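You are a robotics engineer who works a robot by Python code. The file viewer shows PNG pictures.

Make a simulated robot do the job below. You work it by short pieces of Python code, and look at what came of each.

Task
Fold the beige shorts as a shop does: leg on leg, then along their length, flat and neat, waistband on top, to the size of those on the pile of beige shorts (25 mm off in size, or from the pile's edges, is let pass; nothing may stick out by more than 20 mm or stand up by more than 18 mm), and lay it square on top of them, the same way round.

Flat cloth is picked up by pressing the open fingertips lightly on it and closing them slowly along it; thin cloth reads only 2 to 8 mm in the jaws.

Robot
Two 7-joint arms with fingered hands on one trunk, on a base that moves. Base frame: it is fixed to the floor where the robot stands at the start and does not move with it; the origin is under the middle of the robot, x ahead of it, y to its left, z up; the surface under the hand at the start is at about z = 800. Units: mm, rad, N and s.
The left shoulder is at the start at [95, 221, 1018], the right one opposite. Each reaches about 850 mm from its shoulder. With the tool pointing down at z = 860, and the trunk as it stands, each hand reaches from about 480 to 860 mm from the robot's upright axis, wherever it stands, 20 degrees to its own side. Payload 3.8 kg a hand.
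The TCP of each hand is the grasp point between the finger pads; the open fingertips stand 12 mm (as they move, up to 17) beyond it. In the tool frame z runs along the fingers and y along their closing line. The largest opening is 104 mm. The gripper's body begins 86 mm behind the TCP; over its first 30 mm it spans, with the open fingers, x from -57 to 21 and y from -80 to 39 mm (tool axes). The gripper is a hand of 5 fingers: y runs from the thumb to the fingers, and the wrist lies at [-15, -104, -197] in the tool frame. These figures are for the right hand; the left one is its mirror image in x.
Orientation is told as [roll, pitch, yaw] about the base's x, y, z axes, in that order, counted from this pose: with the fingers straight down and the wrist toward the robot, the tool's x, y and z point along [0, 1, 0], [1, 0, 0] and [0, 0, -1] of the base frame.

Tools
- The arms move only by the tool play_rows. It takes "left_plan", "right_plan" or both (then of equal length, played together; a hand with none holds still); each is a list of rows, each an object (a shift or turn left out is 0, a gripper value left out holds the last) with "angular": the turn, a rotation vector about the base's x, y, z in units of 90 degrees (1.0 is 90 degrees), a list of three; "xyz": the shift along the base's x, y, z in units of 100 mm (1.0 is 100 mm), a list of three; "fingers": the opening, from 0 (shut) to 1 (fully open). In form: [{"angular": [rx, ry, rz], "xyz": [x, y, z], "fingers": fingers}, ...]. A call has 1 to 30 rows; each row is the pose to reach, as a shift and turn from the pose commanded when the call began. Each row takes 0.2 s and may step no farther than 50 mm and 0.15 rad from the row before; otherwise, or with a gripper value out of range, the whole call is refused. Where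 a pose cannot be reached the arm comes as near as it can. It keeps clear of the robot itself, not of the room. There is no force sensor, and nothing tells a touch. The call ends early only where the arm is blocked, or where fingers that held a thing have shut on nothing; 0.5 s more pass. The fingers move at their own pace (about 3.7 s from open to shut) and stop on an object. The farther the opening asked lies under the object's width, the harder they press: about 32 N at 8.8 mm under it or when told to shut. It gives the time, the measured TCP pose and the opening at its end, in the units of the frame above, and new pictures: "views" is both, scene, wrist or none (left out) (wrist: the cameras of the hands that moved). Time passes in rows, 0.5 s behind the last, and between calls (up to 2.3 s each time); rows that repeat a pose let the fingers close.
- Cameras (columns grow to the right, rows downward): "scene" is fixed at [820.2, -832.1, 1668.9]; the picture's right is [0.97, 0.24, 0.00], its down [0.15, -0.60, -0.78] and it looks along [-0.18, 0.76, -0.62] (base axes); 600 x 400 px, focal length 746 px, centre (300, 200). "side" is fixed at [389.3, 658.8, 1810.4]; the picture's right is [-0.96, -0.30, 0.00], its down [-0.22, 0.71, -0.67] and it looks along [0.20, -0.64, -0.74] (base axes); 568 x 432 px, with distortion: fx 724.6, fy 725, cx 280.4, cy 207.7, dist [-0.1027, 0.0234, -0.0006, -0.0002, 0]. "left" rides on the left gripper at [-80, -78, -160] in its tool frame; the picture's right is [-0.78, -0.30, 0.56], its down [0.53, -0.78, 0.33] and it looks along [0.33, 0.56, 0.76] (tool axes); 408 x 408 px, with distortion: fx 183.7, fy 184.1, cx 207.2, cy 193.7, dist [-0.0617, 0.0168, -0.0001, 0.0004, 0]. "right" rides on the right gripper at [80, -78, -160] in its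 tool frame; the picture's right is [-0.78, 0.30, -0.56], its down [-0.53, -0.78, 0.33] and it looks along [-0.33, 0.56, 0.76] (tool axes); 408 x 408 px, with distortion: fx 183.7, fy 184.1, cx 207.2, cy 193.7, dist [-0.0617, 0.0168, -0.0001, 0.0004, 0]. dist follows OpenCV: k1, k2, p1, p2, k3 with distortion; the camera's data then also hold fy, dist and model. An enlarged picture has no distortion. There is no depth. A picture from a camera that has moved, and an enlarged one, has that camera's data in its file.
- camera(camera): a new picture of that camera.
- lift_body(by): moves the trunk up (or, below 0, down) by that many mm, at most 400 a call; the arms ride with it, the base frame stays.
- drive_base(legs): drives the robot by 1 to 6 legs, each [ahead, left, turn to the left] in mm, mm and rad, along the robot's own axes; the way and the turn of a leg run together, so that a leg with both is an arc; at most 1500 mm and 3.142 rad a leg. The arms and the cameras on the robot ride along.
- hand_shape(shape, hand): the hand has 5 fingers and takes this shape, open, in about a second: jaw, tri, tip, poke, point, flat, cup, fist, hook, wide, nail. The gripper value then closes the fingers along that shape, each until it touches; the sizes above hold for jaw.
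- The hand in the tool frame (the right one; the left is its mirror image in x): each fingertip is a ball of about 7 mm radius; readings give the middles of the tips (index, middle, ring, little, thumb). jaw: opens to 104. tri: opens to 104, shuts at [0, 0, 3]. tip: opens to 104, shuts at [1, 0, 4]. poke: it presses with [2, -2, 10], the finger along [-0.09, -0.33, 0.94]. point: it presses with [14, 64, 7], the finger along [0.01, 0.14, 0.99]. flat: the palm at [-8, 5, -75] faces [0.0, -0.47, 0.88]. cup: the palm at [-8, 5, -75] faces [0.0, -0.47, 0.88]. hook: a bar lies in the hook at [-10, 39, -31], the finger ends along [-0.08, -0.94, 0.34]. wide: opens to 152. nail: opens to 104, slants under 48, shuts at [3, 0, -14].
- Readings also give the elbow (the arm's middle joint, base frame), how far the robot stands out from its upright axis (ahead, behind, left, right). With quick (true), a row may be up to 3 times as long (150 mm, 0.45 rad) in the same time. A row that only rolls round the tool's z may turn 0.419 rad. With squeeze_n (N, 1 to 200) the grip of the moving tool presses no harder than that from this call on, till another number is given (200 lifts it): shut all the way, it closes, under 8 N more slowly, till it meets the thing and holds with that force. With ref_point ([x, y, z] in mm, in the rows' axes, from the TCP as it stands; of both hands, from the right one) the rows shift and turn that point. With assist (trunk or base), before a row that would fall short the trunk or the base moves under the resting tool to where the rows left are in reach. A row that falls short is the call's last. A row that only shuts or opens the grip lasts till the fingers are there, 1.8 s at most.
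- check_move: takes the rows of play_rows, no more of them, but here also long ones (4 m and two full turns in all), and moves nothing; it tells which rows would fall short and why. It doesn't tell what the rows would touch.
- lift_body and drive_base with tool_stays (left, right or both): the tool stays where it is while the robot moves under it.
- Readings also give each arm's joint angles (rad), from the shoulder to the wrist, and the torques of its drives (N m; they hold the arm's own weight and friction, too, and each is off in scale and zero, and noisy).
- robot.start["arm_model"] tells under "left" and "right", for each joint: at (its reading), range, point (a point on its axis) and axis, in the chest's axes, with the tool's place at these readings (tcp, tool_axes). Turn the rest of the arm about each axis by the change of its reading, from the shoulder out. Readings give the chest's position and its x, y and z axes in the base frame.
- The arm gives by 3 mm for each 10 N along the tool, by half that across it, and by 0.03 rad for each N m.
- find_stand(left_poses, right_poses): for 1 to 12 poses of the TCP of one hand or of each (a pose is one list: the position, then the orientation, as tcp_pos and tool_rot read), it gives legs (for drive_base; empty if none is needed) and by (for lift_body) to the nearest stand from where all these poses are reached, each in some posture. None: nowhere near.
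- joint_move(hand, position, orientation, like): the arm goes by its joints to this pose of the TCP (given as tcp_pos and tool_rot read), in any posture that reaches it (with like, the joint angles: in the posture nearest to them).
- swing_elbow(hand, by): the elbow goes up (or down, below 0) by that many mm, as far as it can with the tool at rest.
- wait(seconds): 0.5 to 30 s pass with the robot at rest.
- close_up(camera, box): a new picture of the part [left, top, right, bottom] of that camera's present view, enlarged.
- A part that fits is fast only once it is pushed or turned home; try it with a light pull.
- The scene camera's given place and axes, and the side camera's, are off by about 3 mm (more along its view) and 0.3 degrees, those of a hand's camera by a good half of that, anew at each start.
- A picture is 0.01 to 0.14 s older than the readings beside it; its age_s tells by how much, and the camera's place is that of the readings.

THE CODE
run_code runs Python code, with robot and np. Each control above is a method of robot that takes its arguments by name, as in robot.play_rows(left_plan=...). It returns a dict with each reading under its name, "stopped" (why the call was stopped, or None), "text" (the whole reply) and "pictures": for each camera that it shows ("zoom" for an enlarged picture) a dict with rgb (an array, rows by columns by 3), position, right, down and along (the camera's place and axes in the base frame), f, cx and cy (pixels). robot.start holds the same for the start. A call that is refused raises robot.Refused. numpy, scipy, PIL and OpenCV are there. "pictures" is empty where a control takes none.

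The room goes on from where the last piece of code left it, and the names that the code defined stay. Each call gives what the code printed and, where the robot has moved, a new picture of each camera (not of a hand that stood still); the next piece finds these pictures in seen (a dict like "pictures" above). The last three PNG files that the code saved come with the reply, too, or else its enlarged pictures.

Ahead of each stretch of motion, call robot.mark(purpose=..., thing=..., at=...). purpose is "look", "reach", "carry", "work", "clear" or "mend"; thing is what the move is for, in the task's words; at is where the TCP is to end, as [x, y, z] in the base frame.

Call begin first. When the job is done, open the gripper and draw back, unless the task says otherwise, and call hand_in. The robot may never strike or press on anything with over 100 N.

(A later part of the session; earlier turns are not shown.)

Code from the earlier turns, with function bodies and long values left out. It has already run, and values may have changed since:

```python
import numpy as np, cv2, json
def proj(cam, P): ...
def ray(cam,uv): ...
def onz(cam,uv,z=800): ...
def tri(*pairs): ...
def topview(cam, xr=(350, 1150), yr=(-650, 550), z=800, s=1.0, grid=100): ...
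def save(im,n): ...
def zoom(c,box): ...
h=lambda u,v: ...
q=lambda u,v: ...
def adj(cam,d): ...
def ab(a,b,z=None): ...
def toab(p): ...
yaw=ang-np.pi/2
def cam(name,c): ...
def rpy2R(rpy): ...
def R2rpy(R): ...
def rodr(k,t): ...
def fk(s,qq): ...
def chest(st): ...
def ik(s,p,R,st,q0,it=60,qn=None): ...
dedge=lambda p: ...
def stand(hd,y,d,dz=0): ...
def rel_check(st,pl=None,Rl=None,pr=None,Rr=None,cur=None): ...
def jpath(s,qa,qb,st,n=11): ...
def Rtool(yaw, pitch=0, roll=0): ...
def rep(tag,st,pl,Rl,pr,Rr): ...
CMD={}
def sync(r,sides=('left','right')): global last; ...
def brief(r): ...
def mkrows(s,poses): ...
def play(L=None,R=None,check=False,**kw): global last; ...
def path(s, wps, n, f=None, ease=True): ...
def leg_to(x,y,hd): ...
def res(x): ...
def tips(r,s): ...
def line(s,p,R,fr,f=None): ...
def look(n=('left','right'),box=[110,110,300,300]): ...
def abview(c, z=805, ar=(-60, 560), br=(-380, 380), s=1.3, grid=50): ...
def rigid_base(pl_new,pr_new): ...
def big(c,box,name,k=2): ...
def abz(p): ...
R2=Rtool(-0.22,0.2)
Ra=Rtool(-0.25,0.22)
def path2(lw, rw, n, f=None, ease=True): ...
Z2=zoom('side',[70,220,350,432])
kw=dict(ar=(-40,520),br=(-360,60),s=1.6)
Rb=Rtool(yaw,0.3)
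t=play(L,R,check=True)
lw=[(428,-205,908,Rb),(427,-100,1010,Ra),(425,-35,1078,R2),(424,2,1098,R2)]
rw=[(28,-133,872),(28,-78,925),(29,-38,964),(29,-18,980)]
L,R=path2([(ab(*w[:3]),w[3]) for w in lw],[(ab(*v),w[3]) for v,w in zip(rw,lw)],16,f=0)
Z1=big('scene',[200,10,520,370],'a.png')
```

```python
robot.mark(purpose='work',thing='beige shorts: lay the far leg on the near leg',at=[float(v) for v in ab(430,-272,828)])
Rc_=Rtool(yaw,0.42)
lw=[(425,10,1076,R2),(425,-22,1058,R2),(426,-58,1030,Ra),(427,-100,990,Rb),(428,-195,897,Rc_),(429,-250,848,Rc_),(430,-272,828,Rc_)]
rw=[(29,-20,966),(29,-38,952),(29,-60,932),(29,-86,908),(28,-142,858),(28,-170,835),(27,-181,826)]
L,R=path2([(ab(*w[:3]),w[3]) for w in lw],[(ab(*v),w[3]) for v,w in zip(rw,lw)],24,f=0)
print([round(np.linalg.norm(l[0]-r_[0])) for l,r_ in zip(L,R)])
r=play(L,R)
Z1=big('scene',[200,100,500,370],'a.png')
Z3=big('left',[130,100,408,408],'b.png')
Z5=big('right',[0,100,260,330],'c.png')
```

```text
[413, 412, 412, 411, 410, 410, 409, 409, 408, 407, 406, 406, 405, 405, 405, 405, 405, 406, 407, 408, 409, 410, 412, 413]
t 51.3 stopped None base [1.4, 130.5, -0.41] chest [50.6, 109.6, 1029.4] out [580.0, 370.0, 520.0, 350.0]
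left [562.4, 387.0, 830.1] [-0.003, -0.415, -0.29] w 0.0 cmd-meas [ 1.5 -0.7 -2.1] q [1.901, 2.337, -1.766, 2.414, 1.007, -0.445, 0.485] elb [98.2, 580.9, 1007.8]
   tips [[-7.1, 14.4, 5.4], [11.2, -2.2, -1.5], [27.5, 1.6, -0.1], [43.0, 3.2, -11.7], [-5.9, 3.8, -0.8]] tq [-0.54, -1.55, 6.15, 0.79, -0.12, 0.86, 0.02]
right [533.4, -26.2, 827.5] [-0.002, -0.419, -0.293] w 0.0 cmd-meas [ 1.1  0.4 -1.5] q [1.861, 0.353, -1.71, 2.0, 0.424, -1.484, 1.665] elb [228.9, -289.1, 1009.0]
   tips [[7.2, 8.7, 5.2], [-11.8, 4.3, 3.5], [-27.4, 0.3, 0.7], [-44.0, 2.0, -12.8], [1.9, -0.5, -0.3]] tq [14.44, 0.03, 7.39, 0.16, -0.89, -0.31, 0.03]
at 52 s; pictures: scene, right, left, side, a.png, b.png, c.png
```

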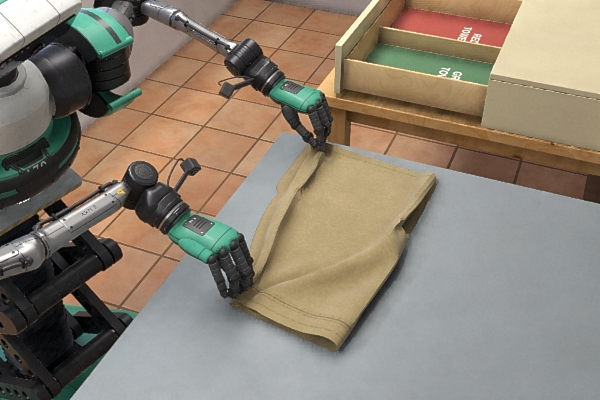

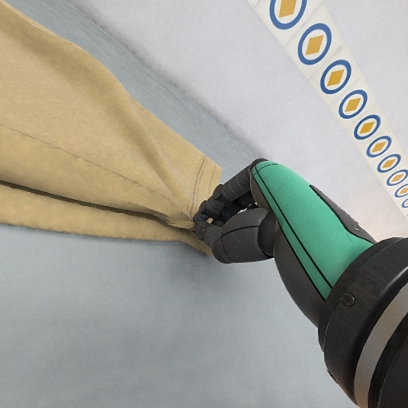

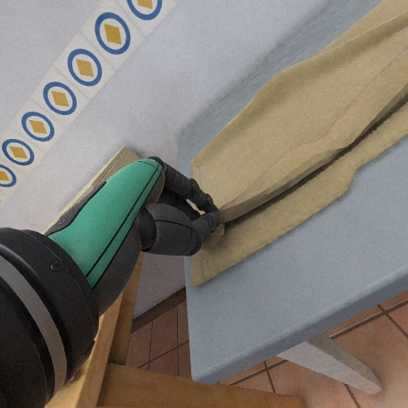

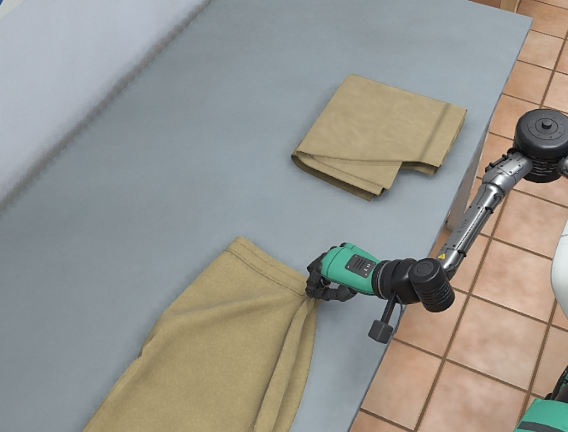

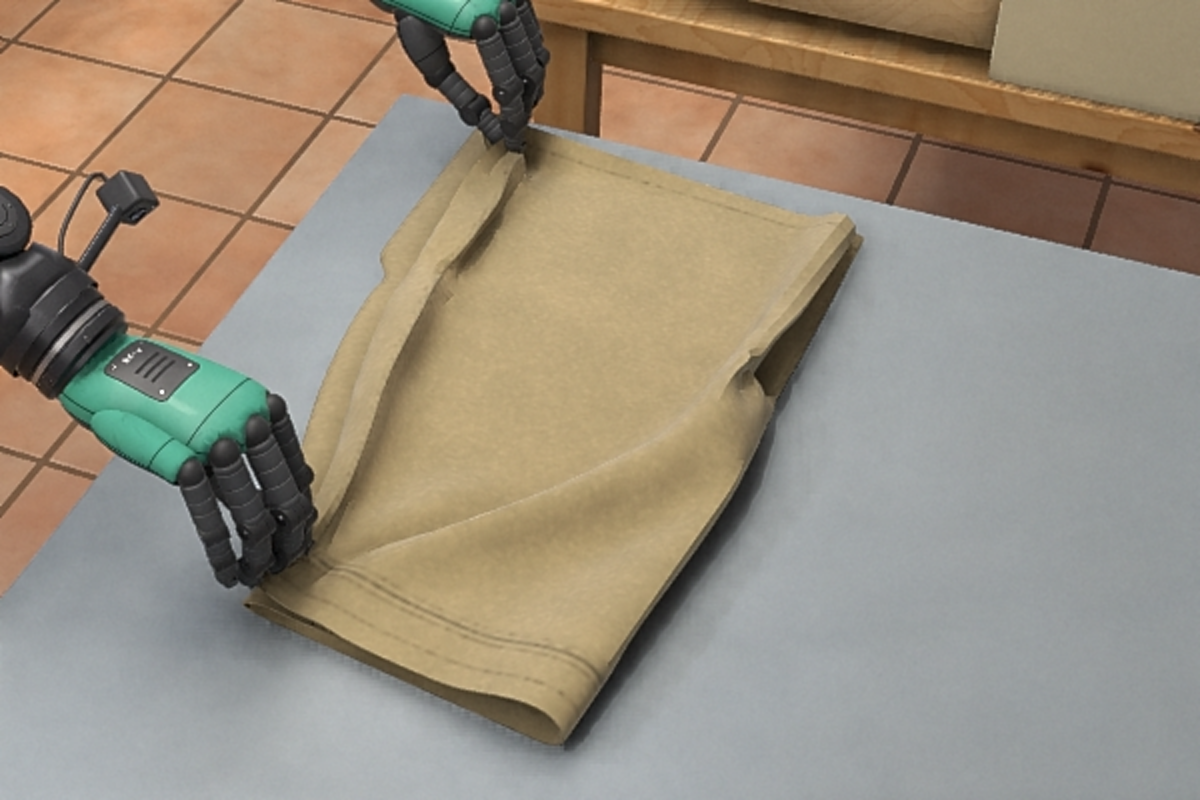

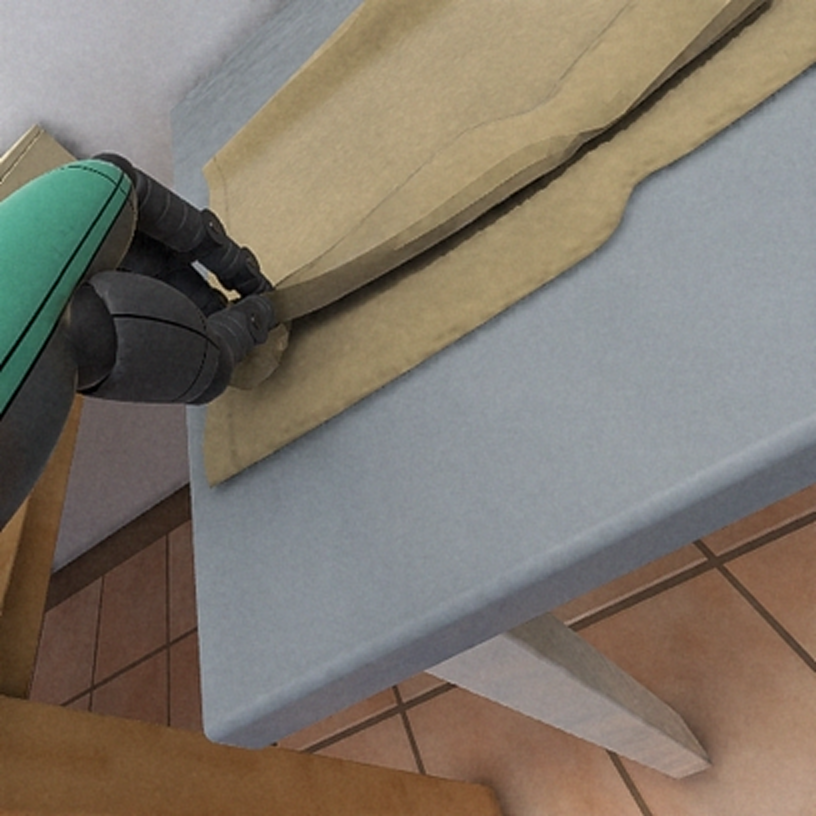

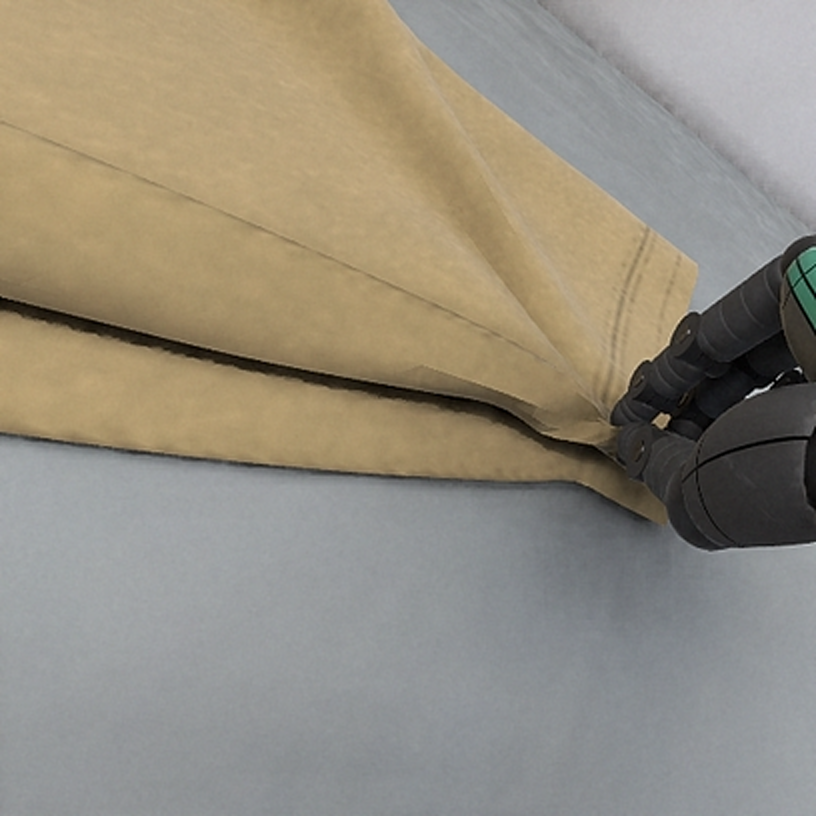

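```python
robot.mark(purpose='clear',thing='beige shorts: let go of the top leg',at=[float(v) for v in ab(432,-300,870)])
fs=[0.08,0.14,0.2,0.26,0.32,0.36]
L=[(ab(430,-272-1.0*i,828+0.8*i),Rc_,f) for i,f in enumerate(fs)]
R=[(ab(27,-181-1.0*i,826+0.8*i),Rc_,f) for i,f in enumerate(fs)]
r=play(L,R)
Z1=big('scene',[200,100,500,370],'a.png')
Z3=big('left',[130,100,408,408],'b.png')
Z5=big('right',[0,100,260,330],'c.png')
```

```text
t 53.6 stopped None base [1.4, 130.6, -0.41] chest [50.6, 109.6, 1029.4] out [590.0, 370.0, 510.0, 350.0]
left [557.6, 387.9, 833.4] [0.0, -0.422, -0.291] w 37.3 cmd-meas [ 1.5 -0.2 -1.4] q [1.888, 2.361, -1.754, 2.431, 1.019, -0.435, 0.473] elb [90.7, 579.1, 1010.0]
   tips [[-5.7, 25.7, 4.6], [10.7, 26.1, 3.8], [27.4, 25.7, -0.3], [42.8, 28.1, -12.8], [-0.6, -27.6, 3.4]] tq [-0.72, -0.87, 6.07, 0.9, -0.13, 0.81, 0.05]
right [528.0, -25.0, 831.2] [-0.002, -0.419, -0.293] w 36.6 cmd-meas [ 1.7  0.6 -1.2] q [1.864, 0.358, -1.702, 2.021, 0.431, -1.499, 1.665] elb [228.0, -290.1, 1010.0]
   tips [[5.8, 25.5, 3.2], [-10.9, 25.9, 4.4], [-28.3, 26.9, -0.4], [-42.8, 28.4, -12.2], [0.4, -26.9, 3.2]] tq [15.27, 0.54, 7.66, 0.13, -0.86, -0.21, -0.01]
at 54 s; pictures: scene, right, left, side, a.png, b.png, c.png
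```

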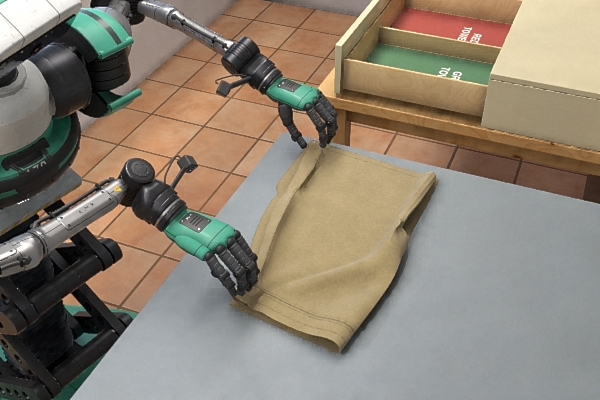

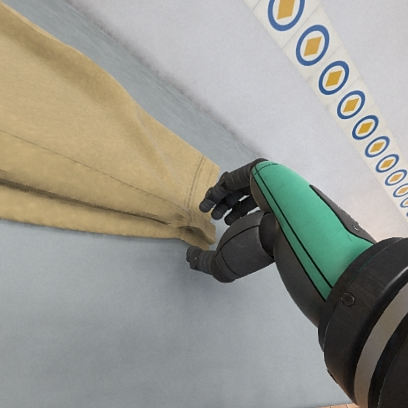

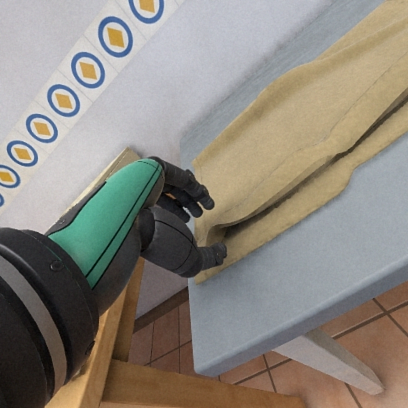

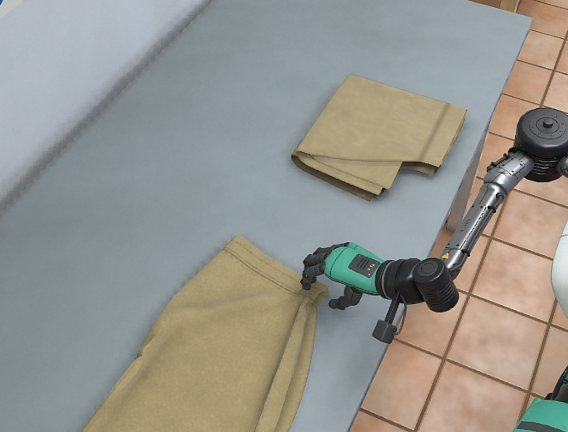

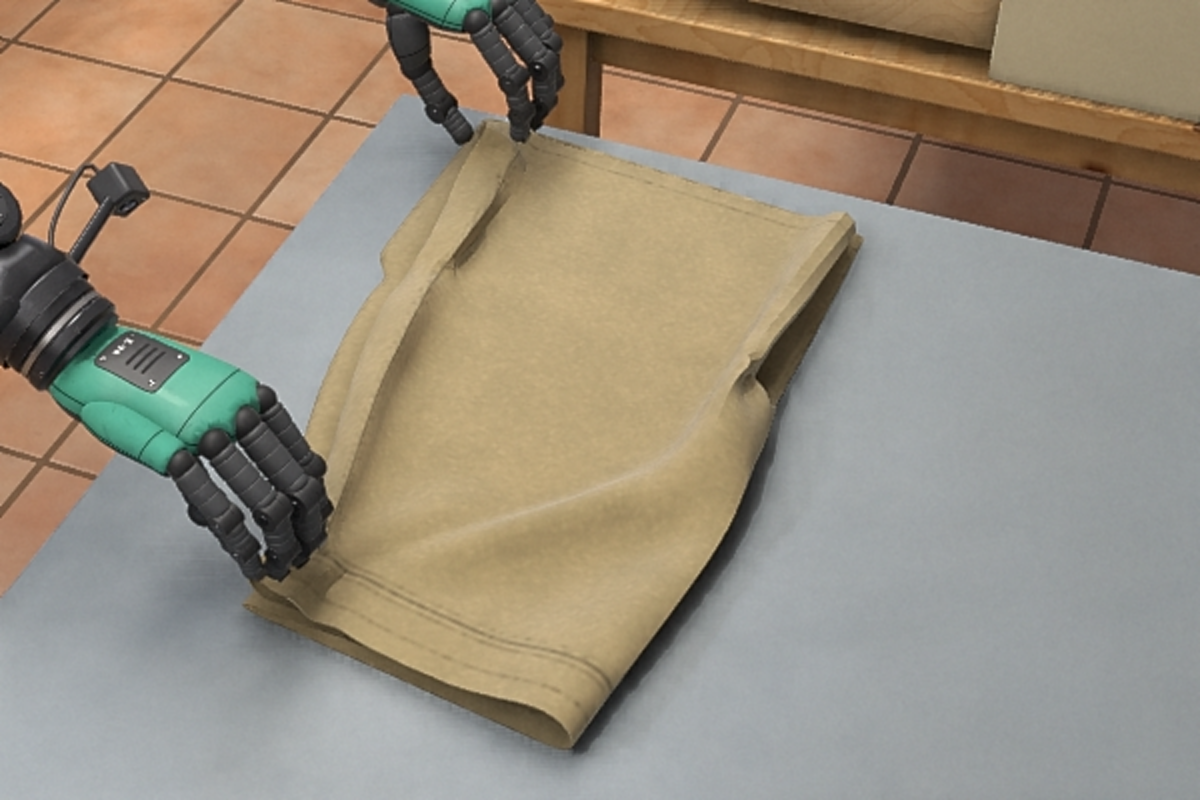

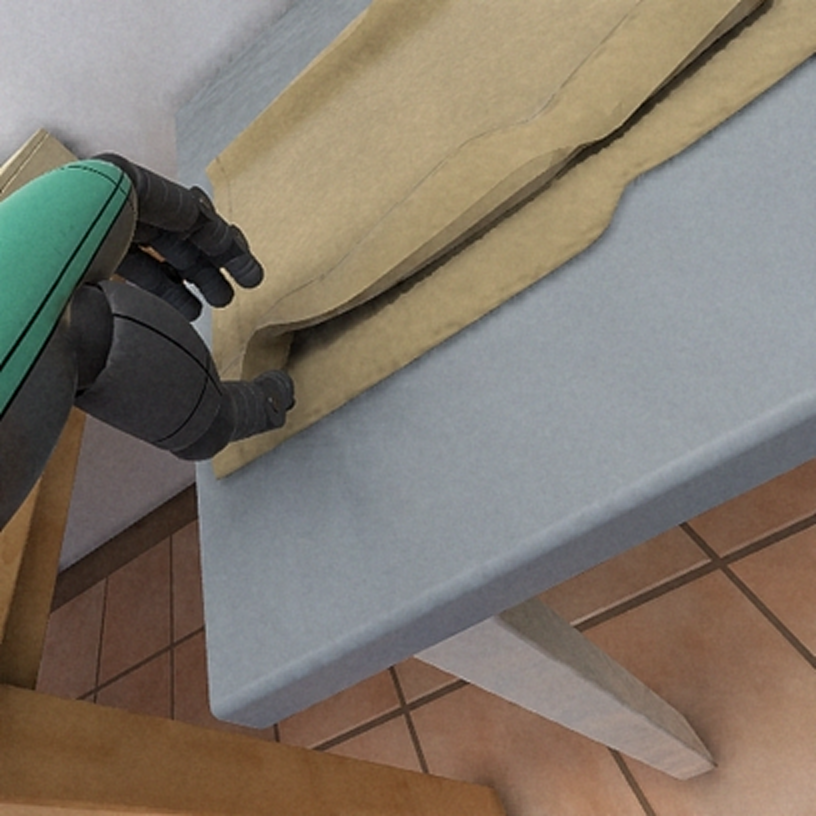

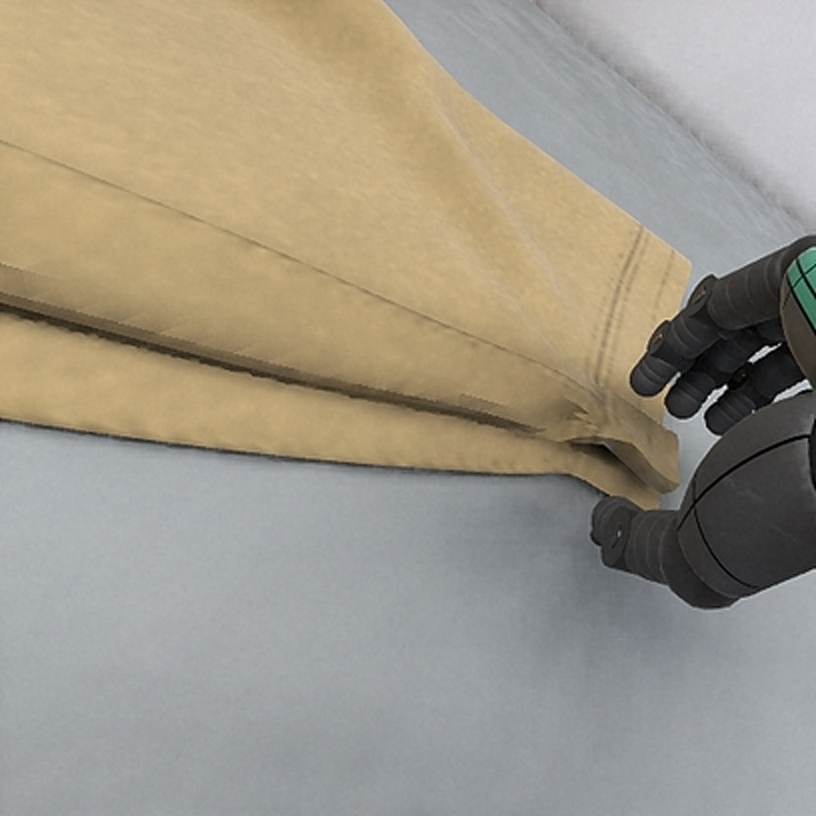

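```python
Z2=big('side',[190,270,340,432],'b.png')
Z4=big('scene',[235,130,355,310],'c.png')
kw=dict(ar=(-40,520),br=(-340,-120),s=2.6)
save(np.vstack([abview(cam('scene',Z1),z=820,**kw),abview(cam('side',Z2),z=820,**kw)]),'a.png')
```

```text
at 54 s; pictures: b.png, c.png, a.png
```

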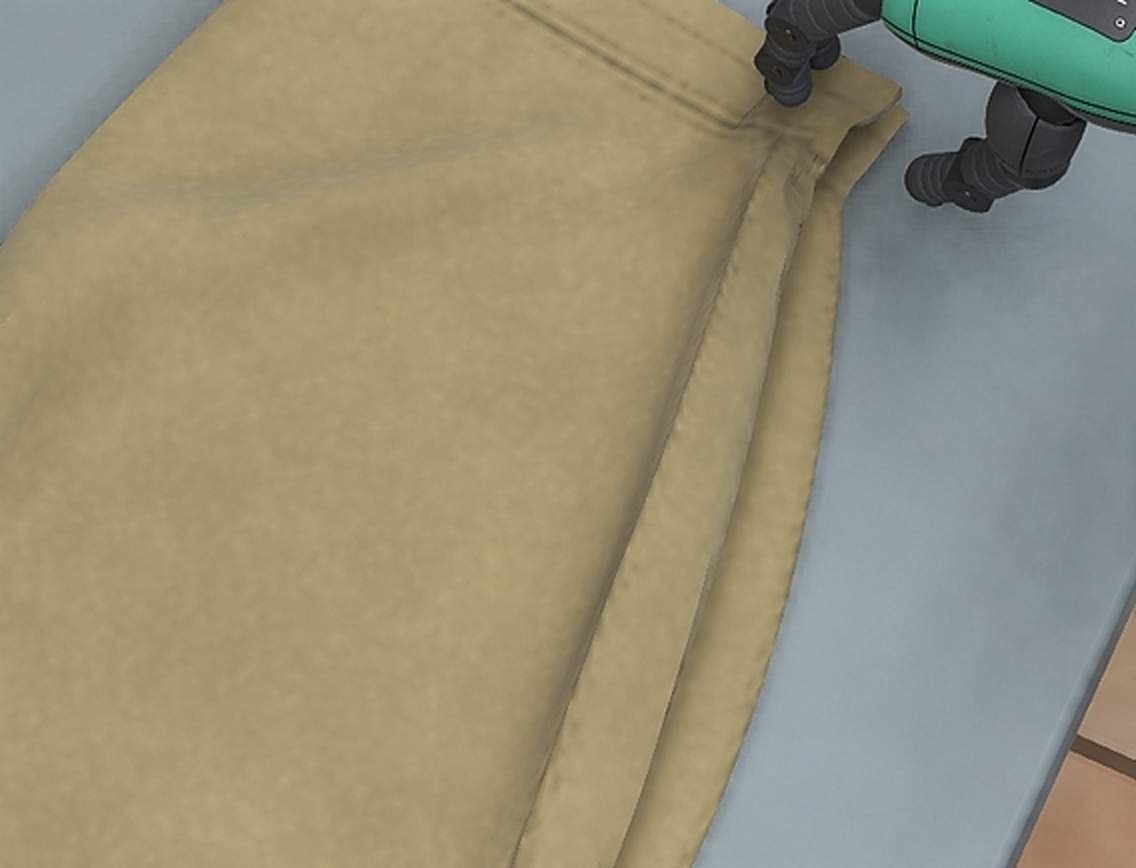

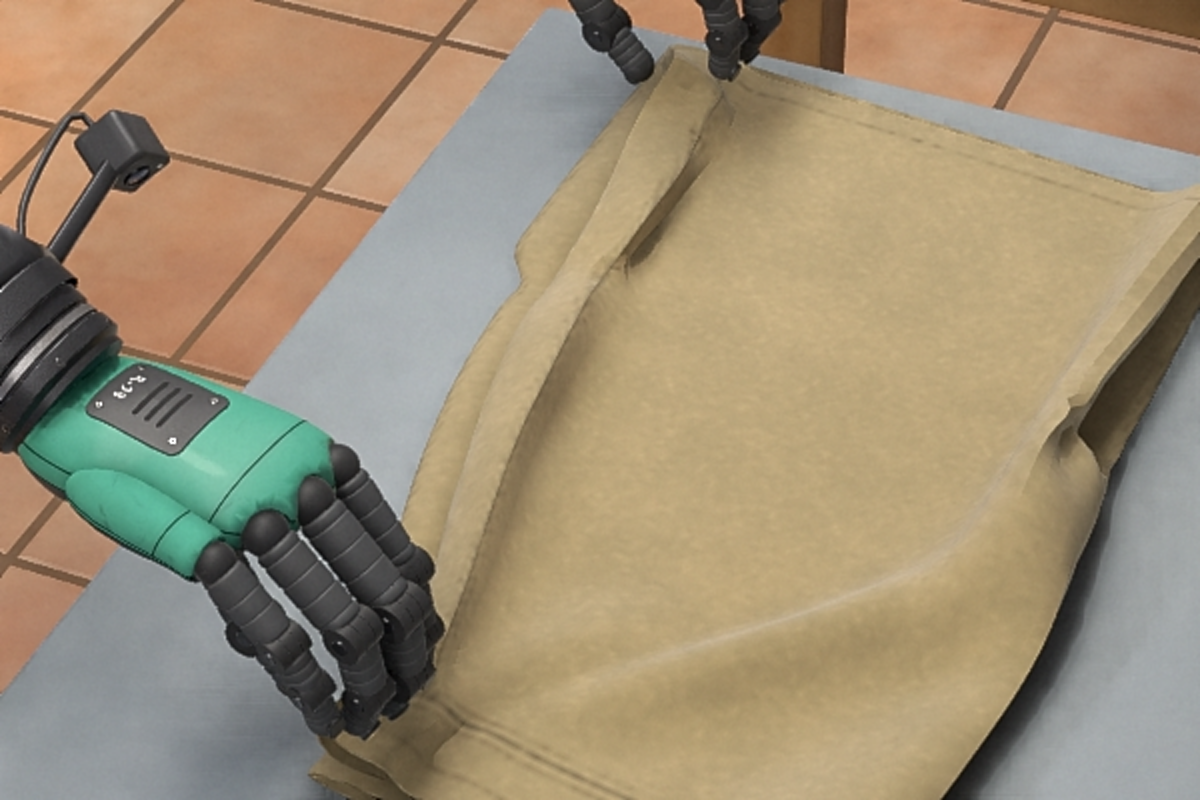

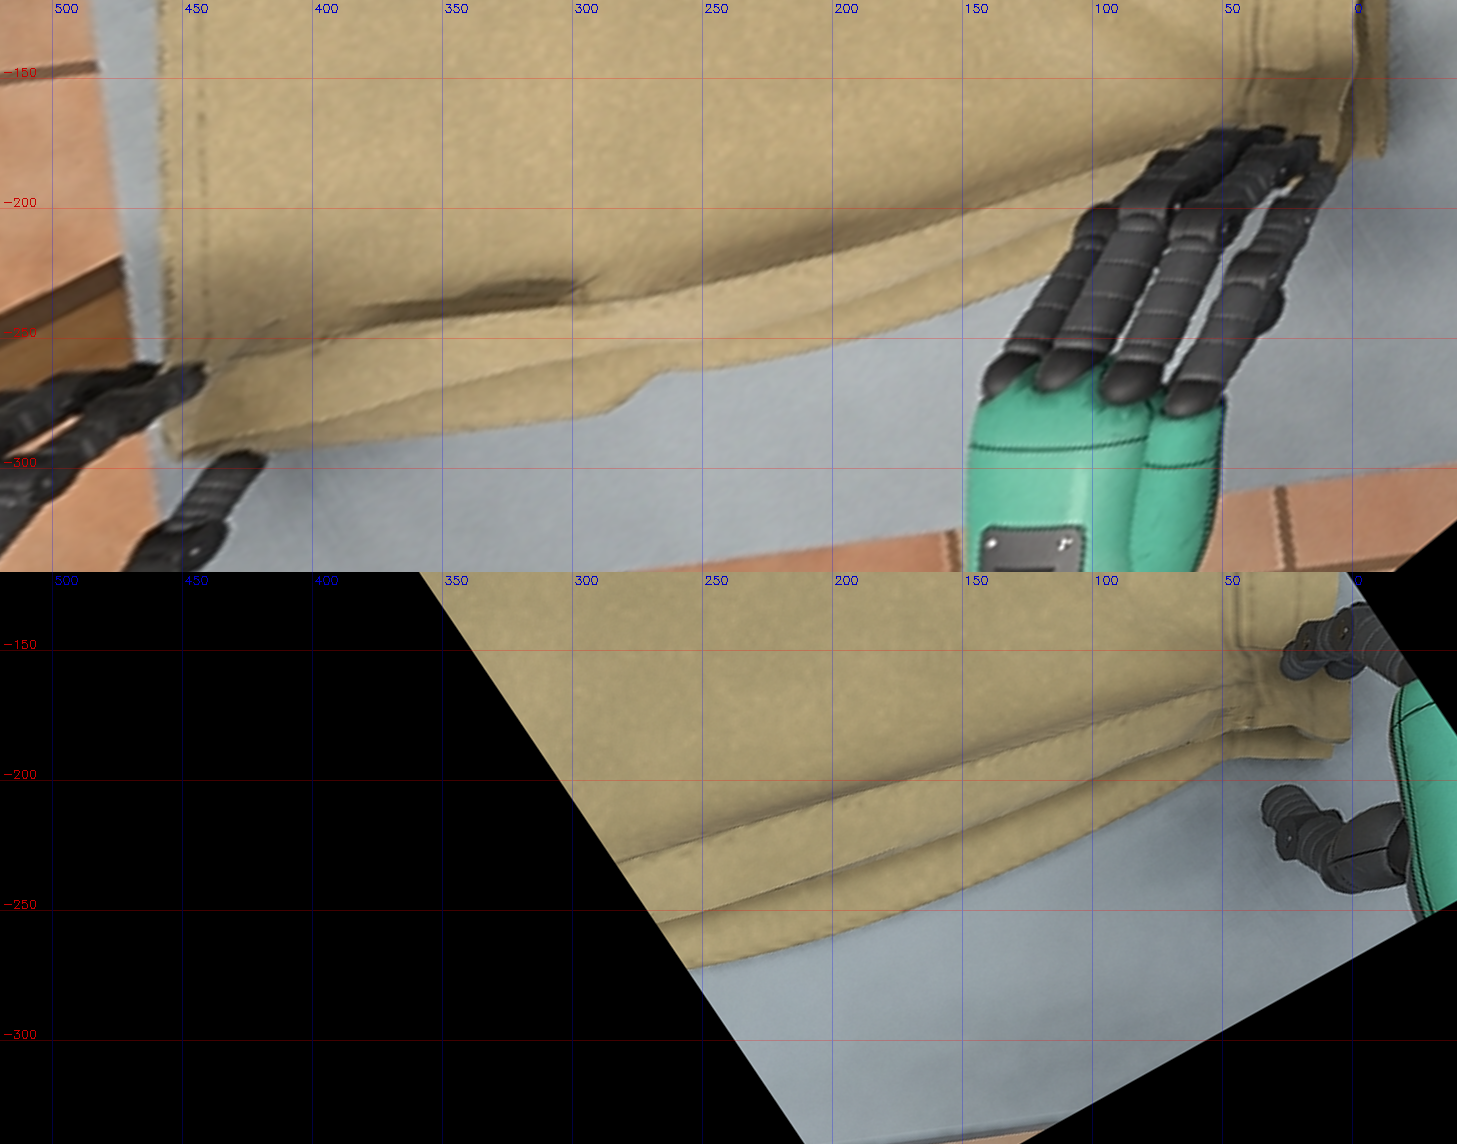

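```python
def by_tip(s,ptip,R,f,which='middle'):
    yf=7+52*f; off=np.array([(-11 if s=='right' else 11),yf,4.0])
    return (np.asarray(ptip)-R@off,R,f)
RR=Rtool(0.0,-0.3); RL=Rtool(-0.2,-0.3); f=0.7
nR=np.array([-0.29,-0.957]); nL=np.array([-0.12,-0.993])
rR=np.array([132,-214.]); rL=np.array([352,-268.])   # points on the crease
prof=[(-52,862),(-46,832),(-25,831),(0,836),(12,830),(16,820)]
lw=[by_tip('left',ab(*(rL+nL*(d-(8 if d<-40 else 0))),z_),RL,f)[:2] for d,z_ in prof]
rw=[by_tip('right',ab(*(rR+nR*d),z_),RR,f)[:2] for d,z_ in prof]
up=lambda s,dz:(CMD[s][0]+[0,0,dz],CMD[s][1])
L1,R1=path2([up('left',22),lw[0],lw[1]],[up('right',22),rw[0],rw[1]],15,f=f)
t=play(L1,R1,check=True)
t=play(L1+[(p,R_,f) for p,R_ in lw[2:]],R1+[(p,R_,f) for p,R_ in rw[2:]],check=True)
```

```text
every row is in reach
left fingertips at the last pose, as now bent (base frame): [[578.0, 288.0, 838.0], [581.0, 304.0, 838.0], [586.0, 321.0, 842.0], [594.0, 335.0, 853.0], [529.0, 304.0, 855.0]]
right fingertips at the last pose, as now bent (base frame): [[562.0, 101.0, 838.0], [562.0, 84.0, 838.0], [564.0, 67.0, 842.0], [568.0, 52.0, 853.0], [511.0, 95.0, 855.0]]
every row is in reach
left fingertips at the last pose, as now bent (base frame): [[509.0, 300.0, 826.0], [512.0, 316.0, 826.0], [517.0, 333.0, 830.0], [525.0, 347.0, 841.0], [460.0, 316.0, 843.0]]
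right fingertips at the last pose, as now bent (base frame): [[500.0, 101.0, 826.0], [500.0, 84.0, 826.0], [502.0, 67.0, 830.0], [506.0, 52.0, 841.0], [449.0, 95.0, 843.0]]
at 54 s; pictures: scene, side
```

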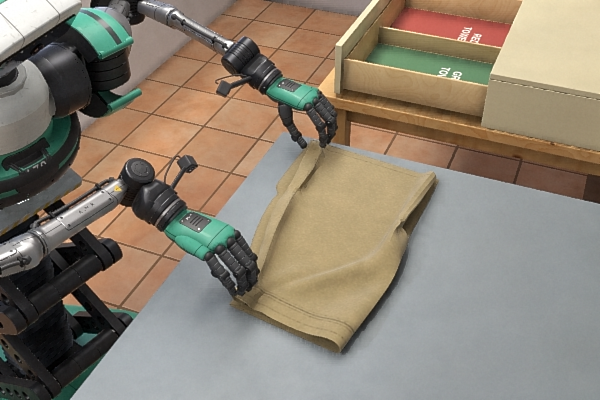

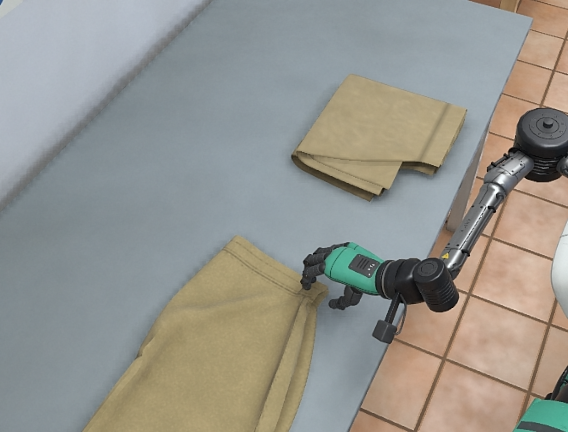

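```python
robot.mark(purpose='mend',thing='beige shorts: turn the rolled hip edge out flat',at=[float(v) for v in lw[-1][0]])
r=play(L1,R1)
Z1=big('scene',[220,110,400,330],'a.png')
Z3=big('left',[150,130,350,330],'b.png')
Z5=big('right',[60,130,260,330],'c.png')
```

```text
t 57.0 stopped None base [1.5, 130.5, -0.41] chest [50.8, 109.6, 1029.3] out [590.0, 370.0, 580.0, 340.0]
left [555.7, 298.6, 849.4] [-0.001, 0.295, -0.202] w 71.5 cmd-meas [ 1.  -0.2 -0.8] q [1.714, 1.646, -1.25, 2.15, 1.438, -1.429, 0.721] elb [296.9, 562.9, 1025.9]
   tips [[-5.7, 42.1, 3.8], [10.2, 43.4, 4.3], [27.6, 44.1, 1.7], [42.8, 45.0, -13.4], [-0.2, -44.6, 3.3]] tq [6.61, 0.95, 6.57, -0.81, -0.33, 0.39, 0.02]
right [537.8, 95.1, 849.5] [0.0, 0.295, 0.0] w 73.1 cmd-meas [ 1.2  0.2 -0.9] q [1.986, -0.093, -1.541, 1.271, 1.379, -1.421, 0.972] elb [283.1, -171.1, 1049.1]
   tips [[5.9, 43.1, 4.2], [-10.4, 42.8, 3.6], [-27.9, 43.9, 0.6], [-43.1, 41.5, -12.0], [-0.3, -44.5, 3.1]] tq [16.09, 1.02, 7.0, -0.77, -0.32, 0.31, 0.07]
at 57 s; pictures: scene, right, left, side, a.png, b.png, c.png
```

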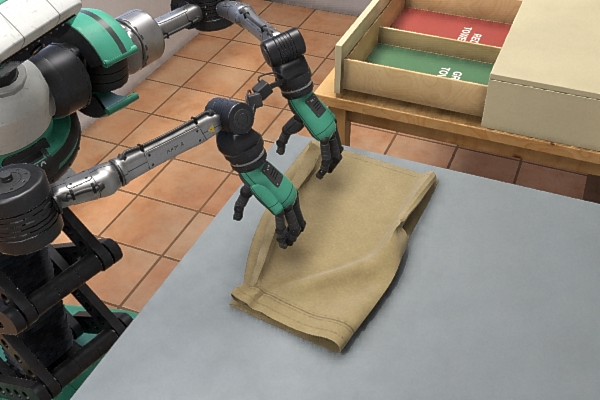

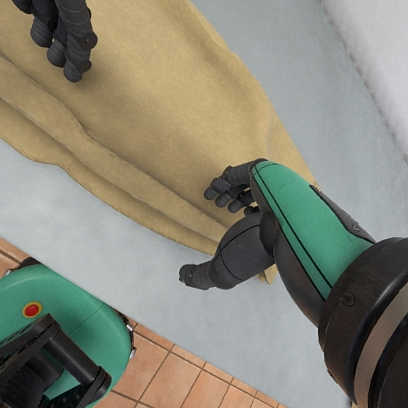

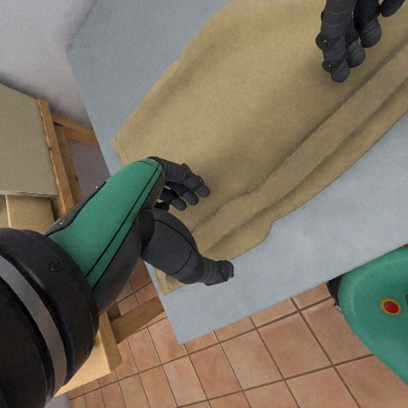

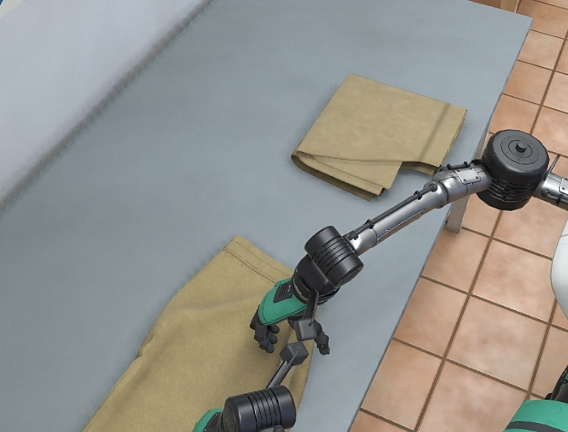

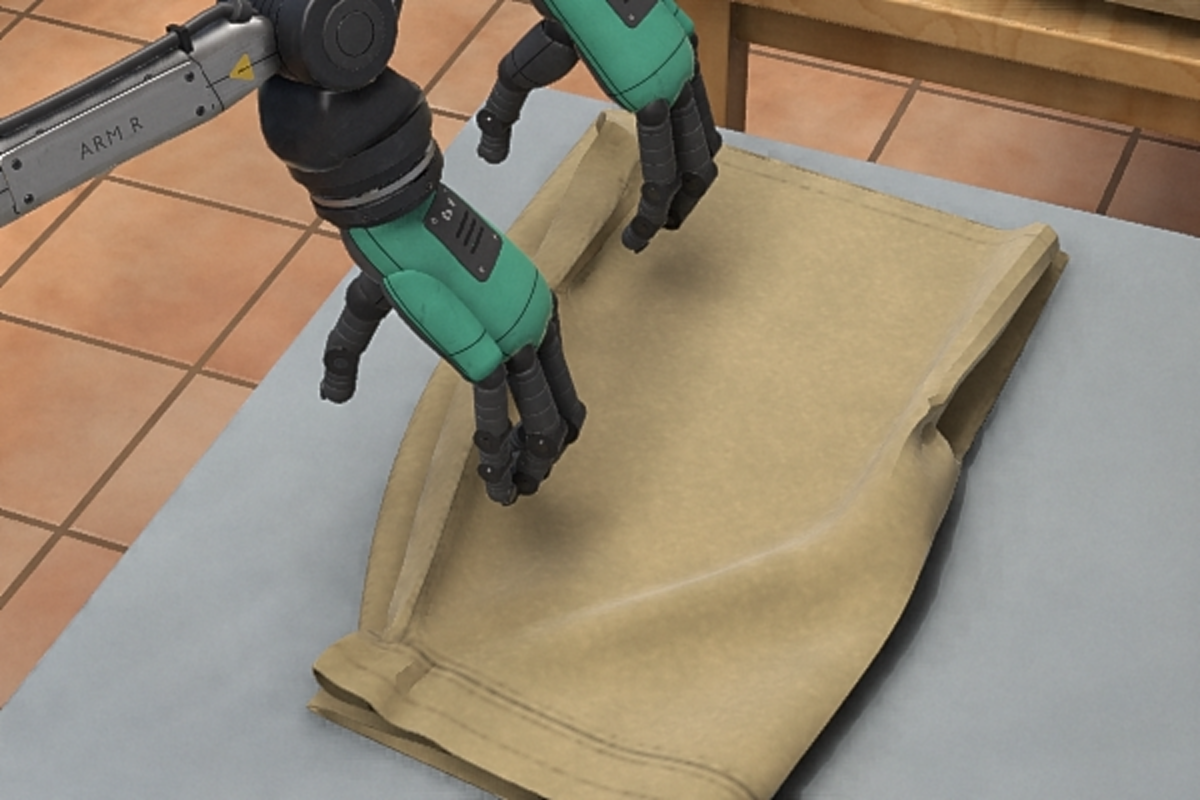

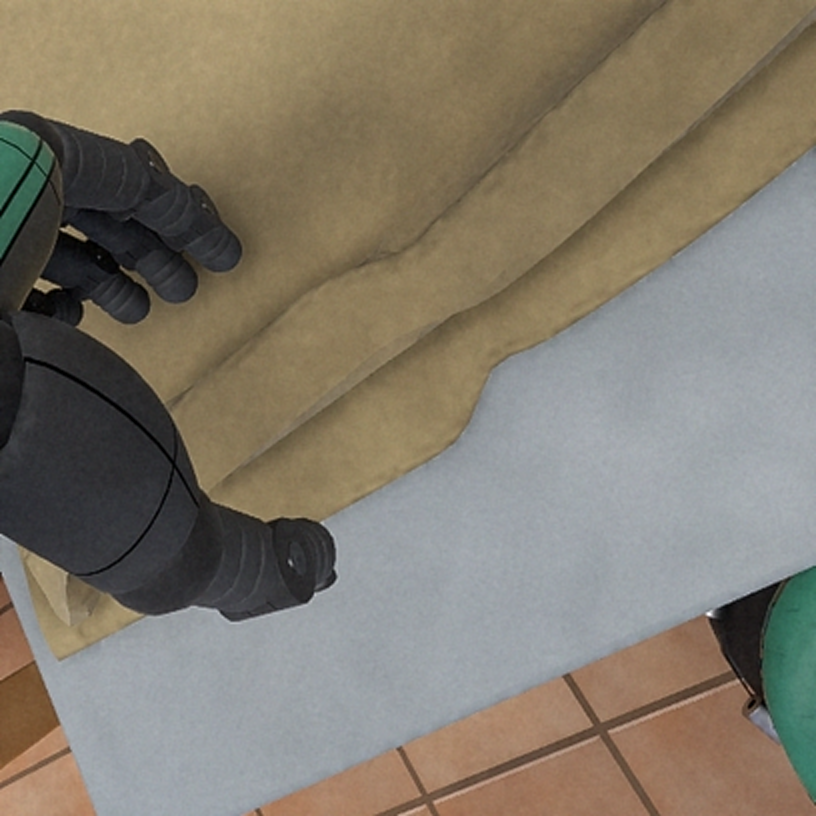

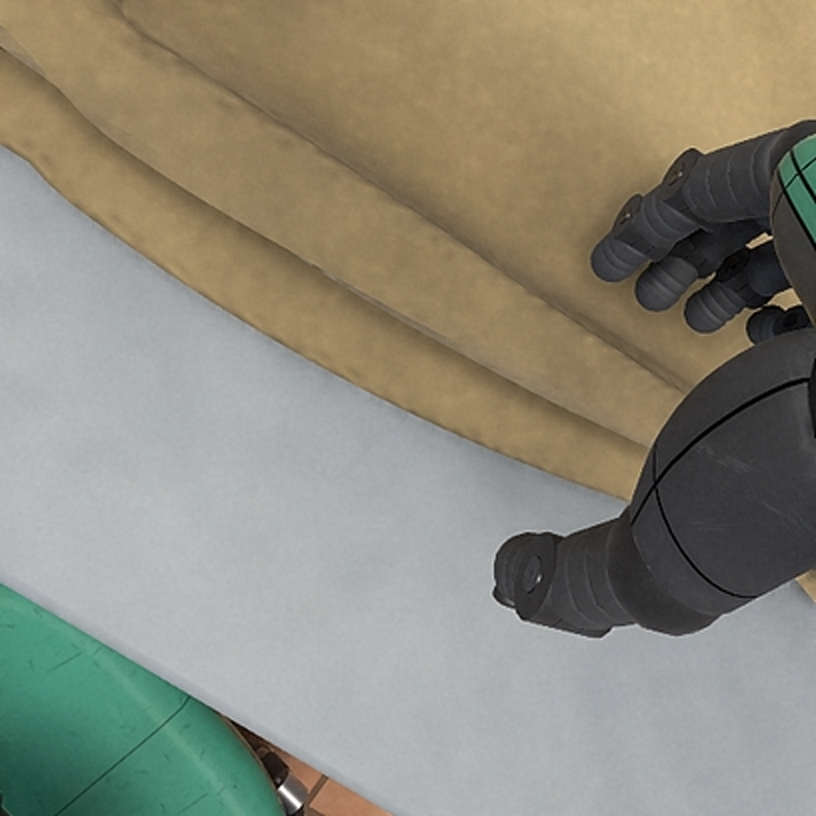

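```python
def curve3d(cA,ptsA,cB,ptsB,zr=(800,860)):
    # for each point of curve A, the height at which it falls on curve B
    out=[]
    zs=np.arange(zr[0],zr[1],0.5)
    for uv in ptsA:
        best=None
        for z_ in zs:
            p=onz(cA,uv,z_); Q=np.array([onz(cB,w,z_) for w in ptsB])
            d=min(np.linalg.norm(p-(Q[i]+np.clip((p-Q[i])@(Q[i+1]-Q[i])/((Q[i+1]-Q[i])@(Q[i+1]-Q[i])),0,1)*(Q[i+1]-Q[i]))) for i in range(len(Q)-1))
            if best is None or d<best[0]: best=(d,p)
        out.append((abz(best[1]).tolist(),round(best[0],1)))
    return out
Z1c=cam('scene',Z1)
print('seam',curve3d(Z5,[h(450,237),h(560,312),h(680,388)],cam('scene',Z4),[h(585,305),h(545,380),h(505,470),h(470,570),h(445,650)]))
print('seam left',curve3d(Z3,[h(310,292),h(180,397),h(400,252),h(540,118)],cam('scene',Z4),[h(720,95),h(685,170),h(640,230),h(610,268),h(585,305),h(545,380),h(505,470)]))
print('notch',tri((Z3,h(400,252)),(cam('scene',Z4),h(608,272))))
print('lower notch',abz(tri((Z3,h(497,362)),(cam('scene',Z4),h(522,285)))[0]))
```

```text
seam [([198.0, -210.0, 836.0], np.float64(0.0)), ([162.0, -200.0, 836.0], np.float64(0.1)), ([117.0, -186.0, 836.0], np.float64(0.1))]
seam left [([323.0, -234.0, 827.0], np.float64(0.0)), ([379.0, -244.0, 822.0], np.float64(0.1)), ([295.0, -235.0, 822.0], np.float64(0.1)), ([247.0, -222.0, 832.0], np.float64(0.1))]
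notch (array([560.04, 245.72, 818.32]), [1.577060367581152, 1.5770603675810837])
lower notch [ 287. -274.  801.]
at 57 s; pictures: none, as the robot has not moved
```

```python
pL=[(-50,820),(-32,820),(-16,827),(0,833),(12,829),(17,821)]
pR=[(-42,826),(-28,826),(-15,829),(0,835),(12,830),(17,821)]
lw=[by_tip('left',ab(*(rL+nL*d),z_),RL,f)[:2] for d,z_ in pL]
rw=[by_tip('right',ab(*(rR+nR*d),z_),RR,f)[:2] for d,z_ in pR]
L,R=path2(lw,rw,14,f=f)
r=play(L,R)
Z1=big('scene',[200,100,500,370],'a.png')
Z3=big('left',[150,80,408,338],'b.png')
Z5=big('right',[20,80,280,340],'c.png')
```

```text
t 60.2 stopped None base [1.4, 130.5, -0.41] chest [50.5, 109.6, 1029.8] out [530.0, 370.0, 580.0, 340.0]
left [485.6, 310.4, 839.0] [-0.003, 0.295, -0.204] w 71.5 cmd-meas [ 1.2  0.2 -1.4] q [1.754, 1.873, -1.312, 2.41, 1.461, -1.381, 0.768] elb [234.0, 584.0, 1032.8]
   tips [[-5.7, 42.1, 3.8], [10.2, 43.4, 4.3], [27.6, 44.1, 1.7], [42.8, 45.0, -13.4], [-0.2, -44.6, 3.3]] tq [4.18, -0.3, 5.96, -0.84, -0.32, 0.3, 0.08]
right [475.4, 94.7, 838.7] [0.0, 0.295, 0.002] w 73.4 cmd-meas [ 0.6  0.5 -1.1] q [1.983, 0.04, -1.555, 1.597, 1.356, -1.445, 1.168] elb [272.1, -208.1, 1048.8]
   tips [[5.9, 43.1, 4.2], [-10.4, 42.8, 3.6], [-27.9, 43.9, 0.6], [-43.1, 41.5, -12.0], [-0.3, -44.5, 3.1]] tq [15.2, 0.46, 7.71, -0.99, -0.32, 0.18, 0.01]
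at 60 s; pictures: scene, right, left, side, a.png, b.png, c.png
```

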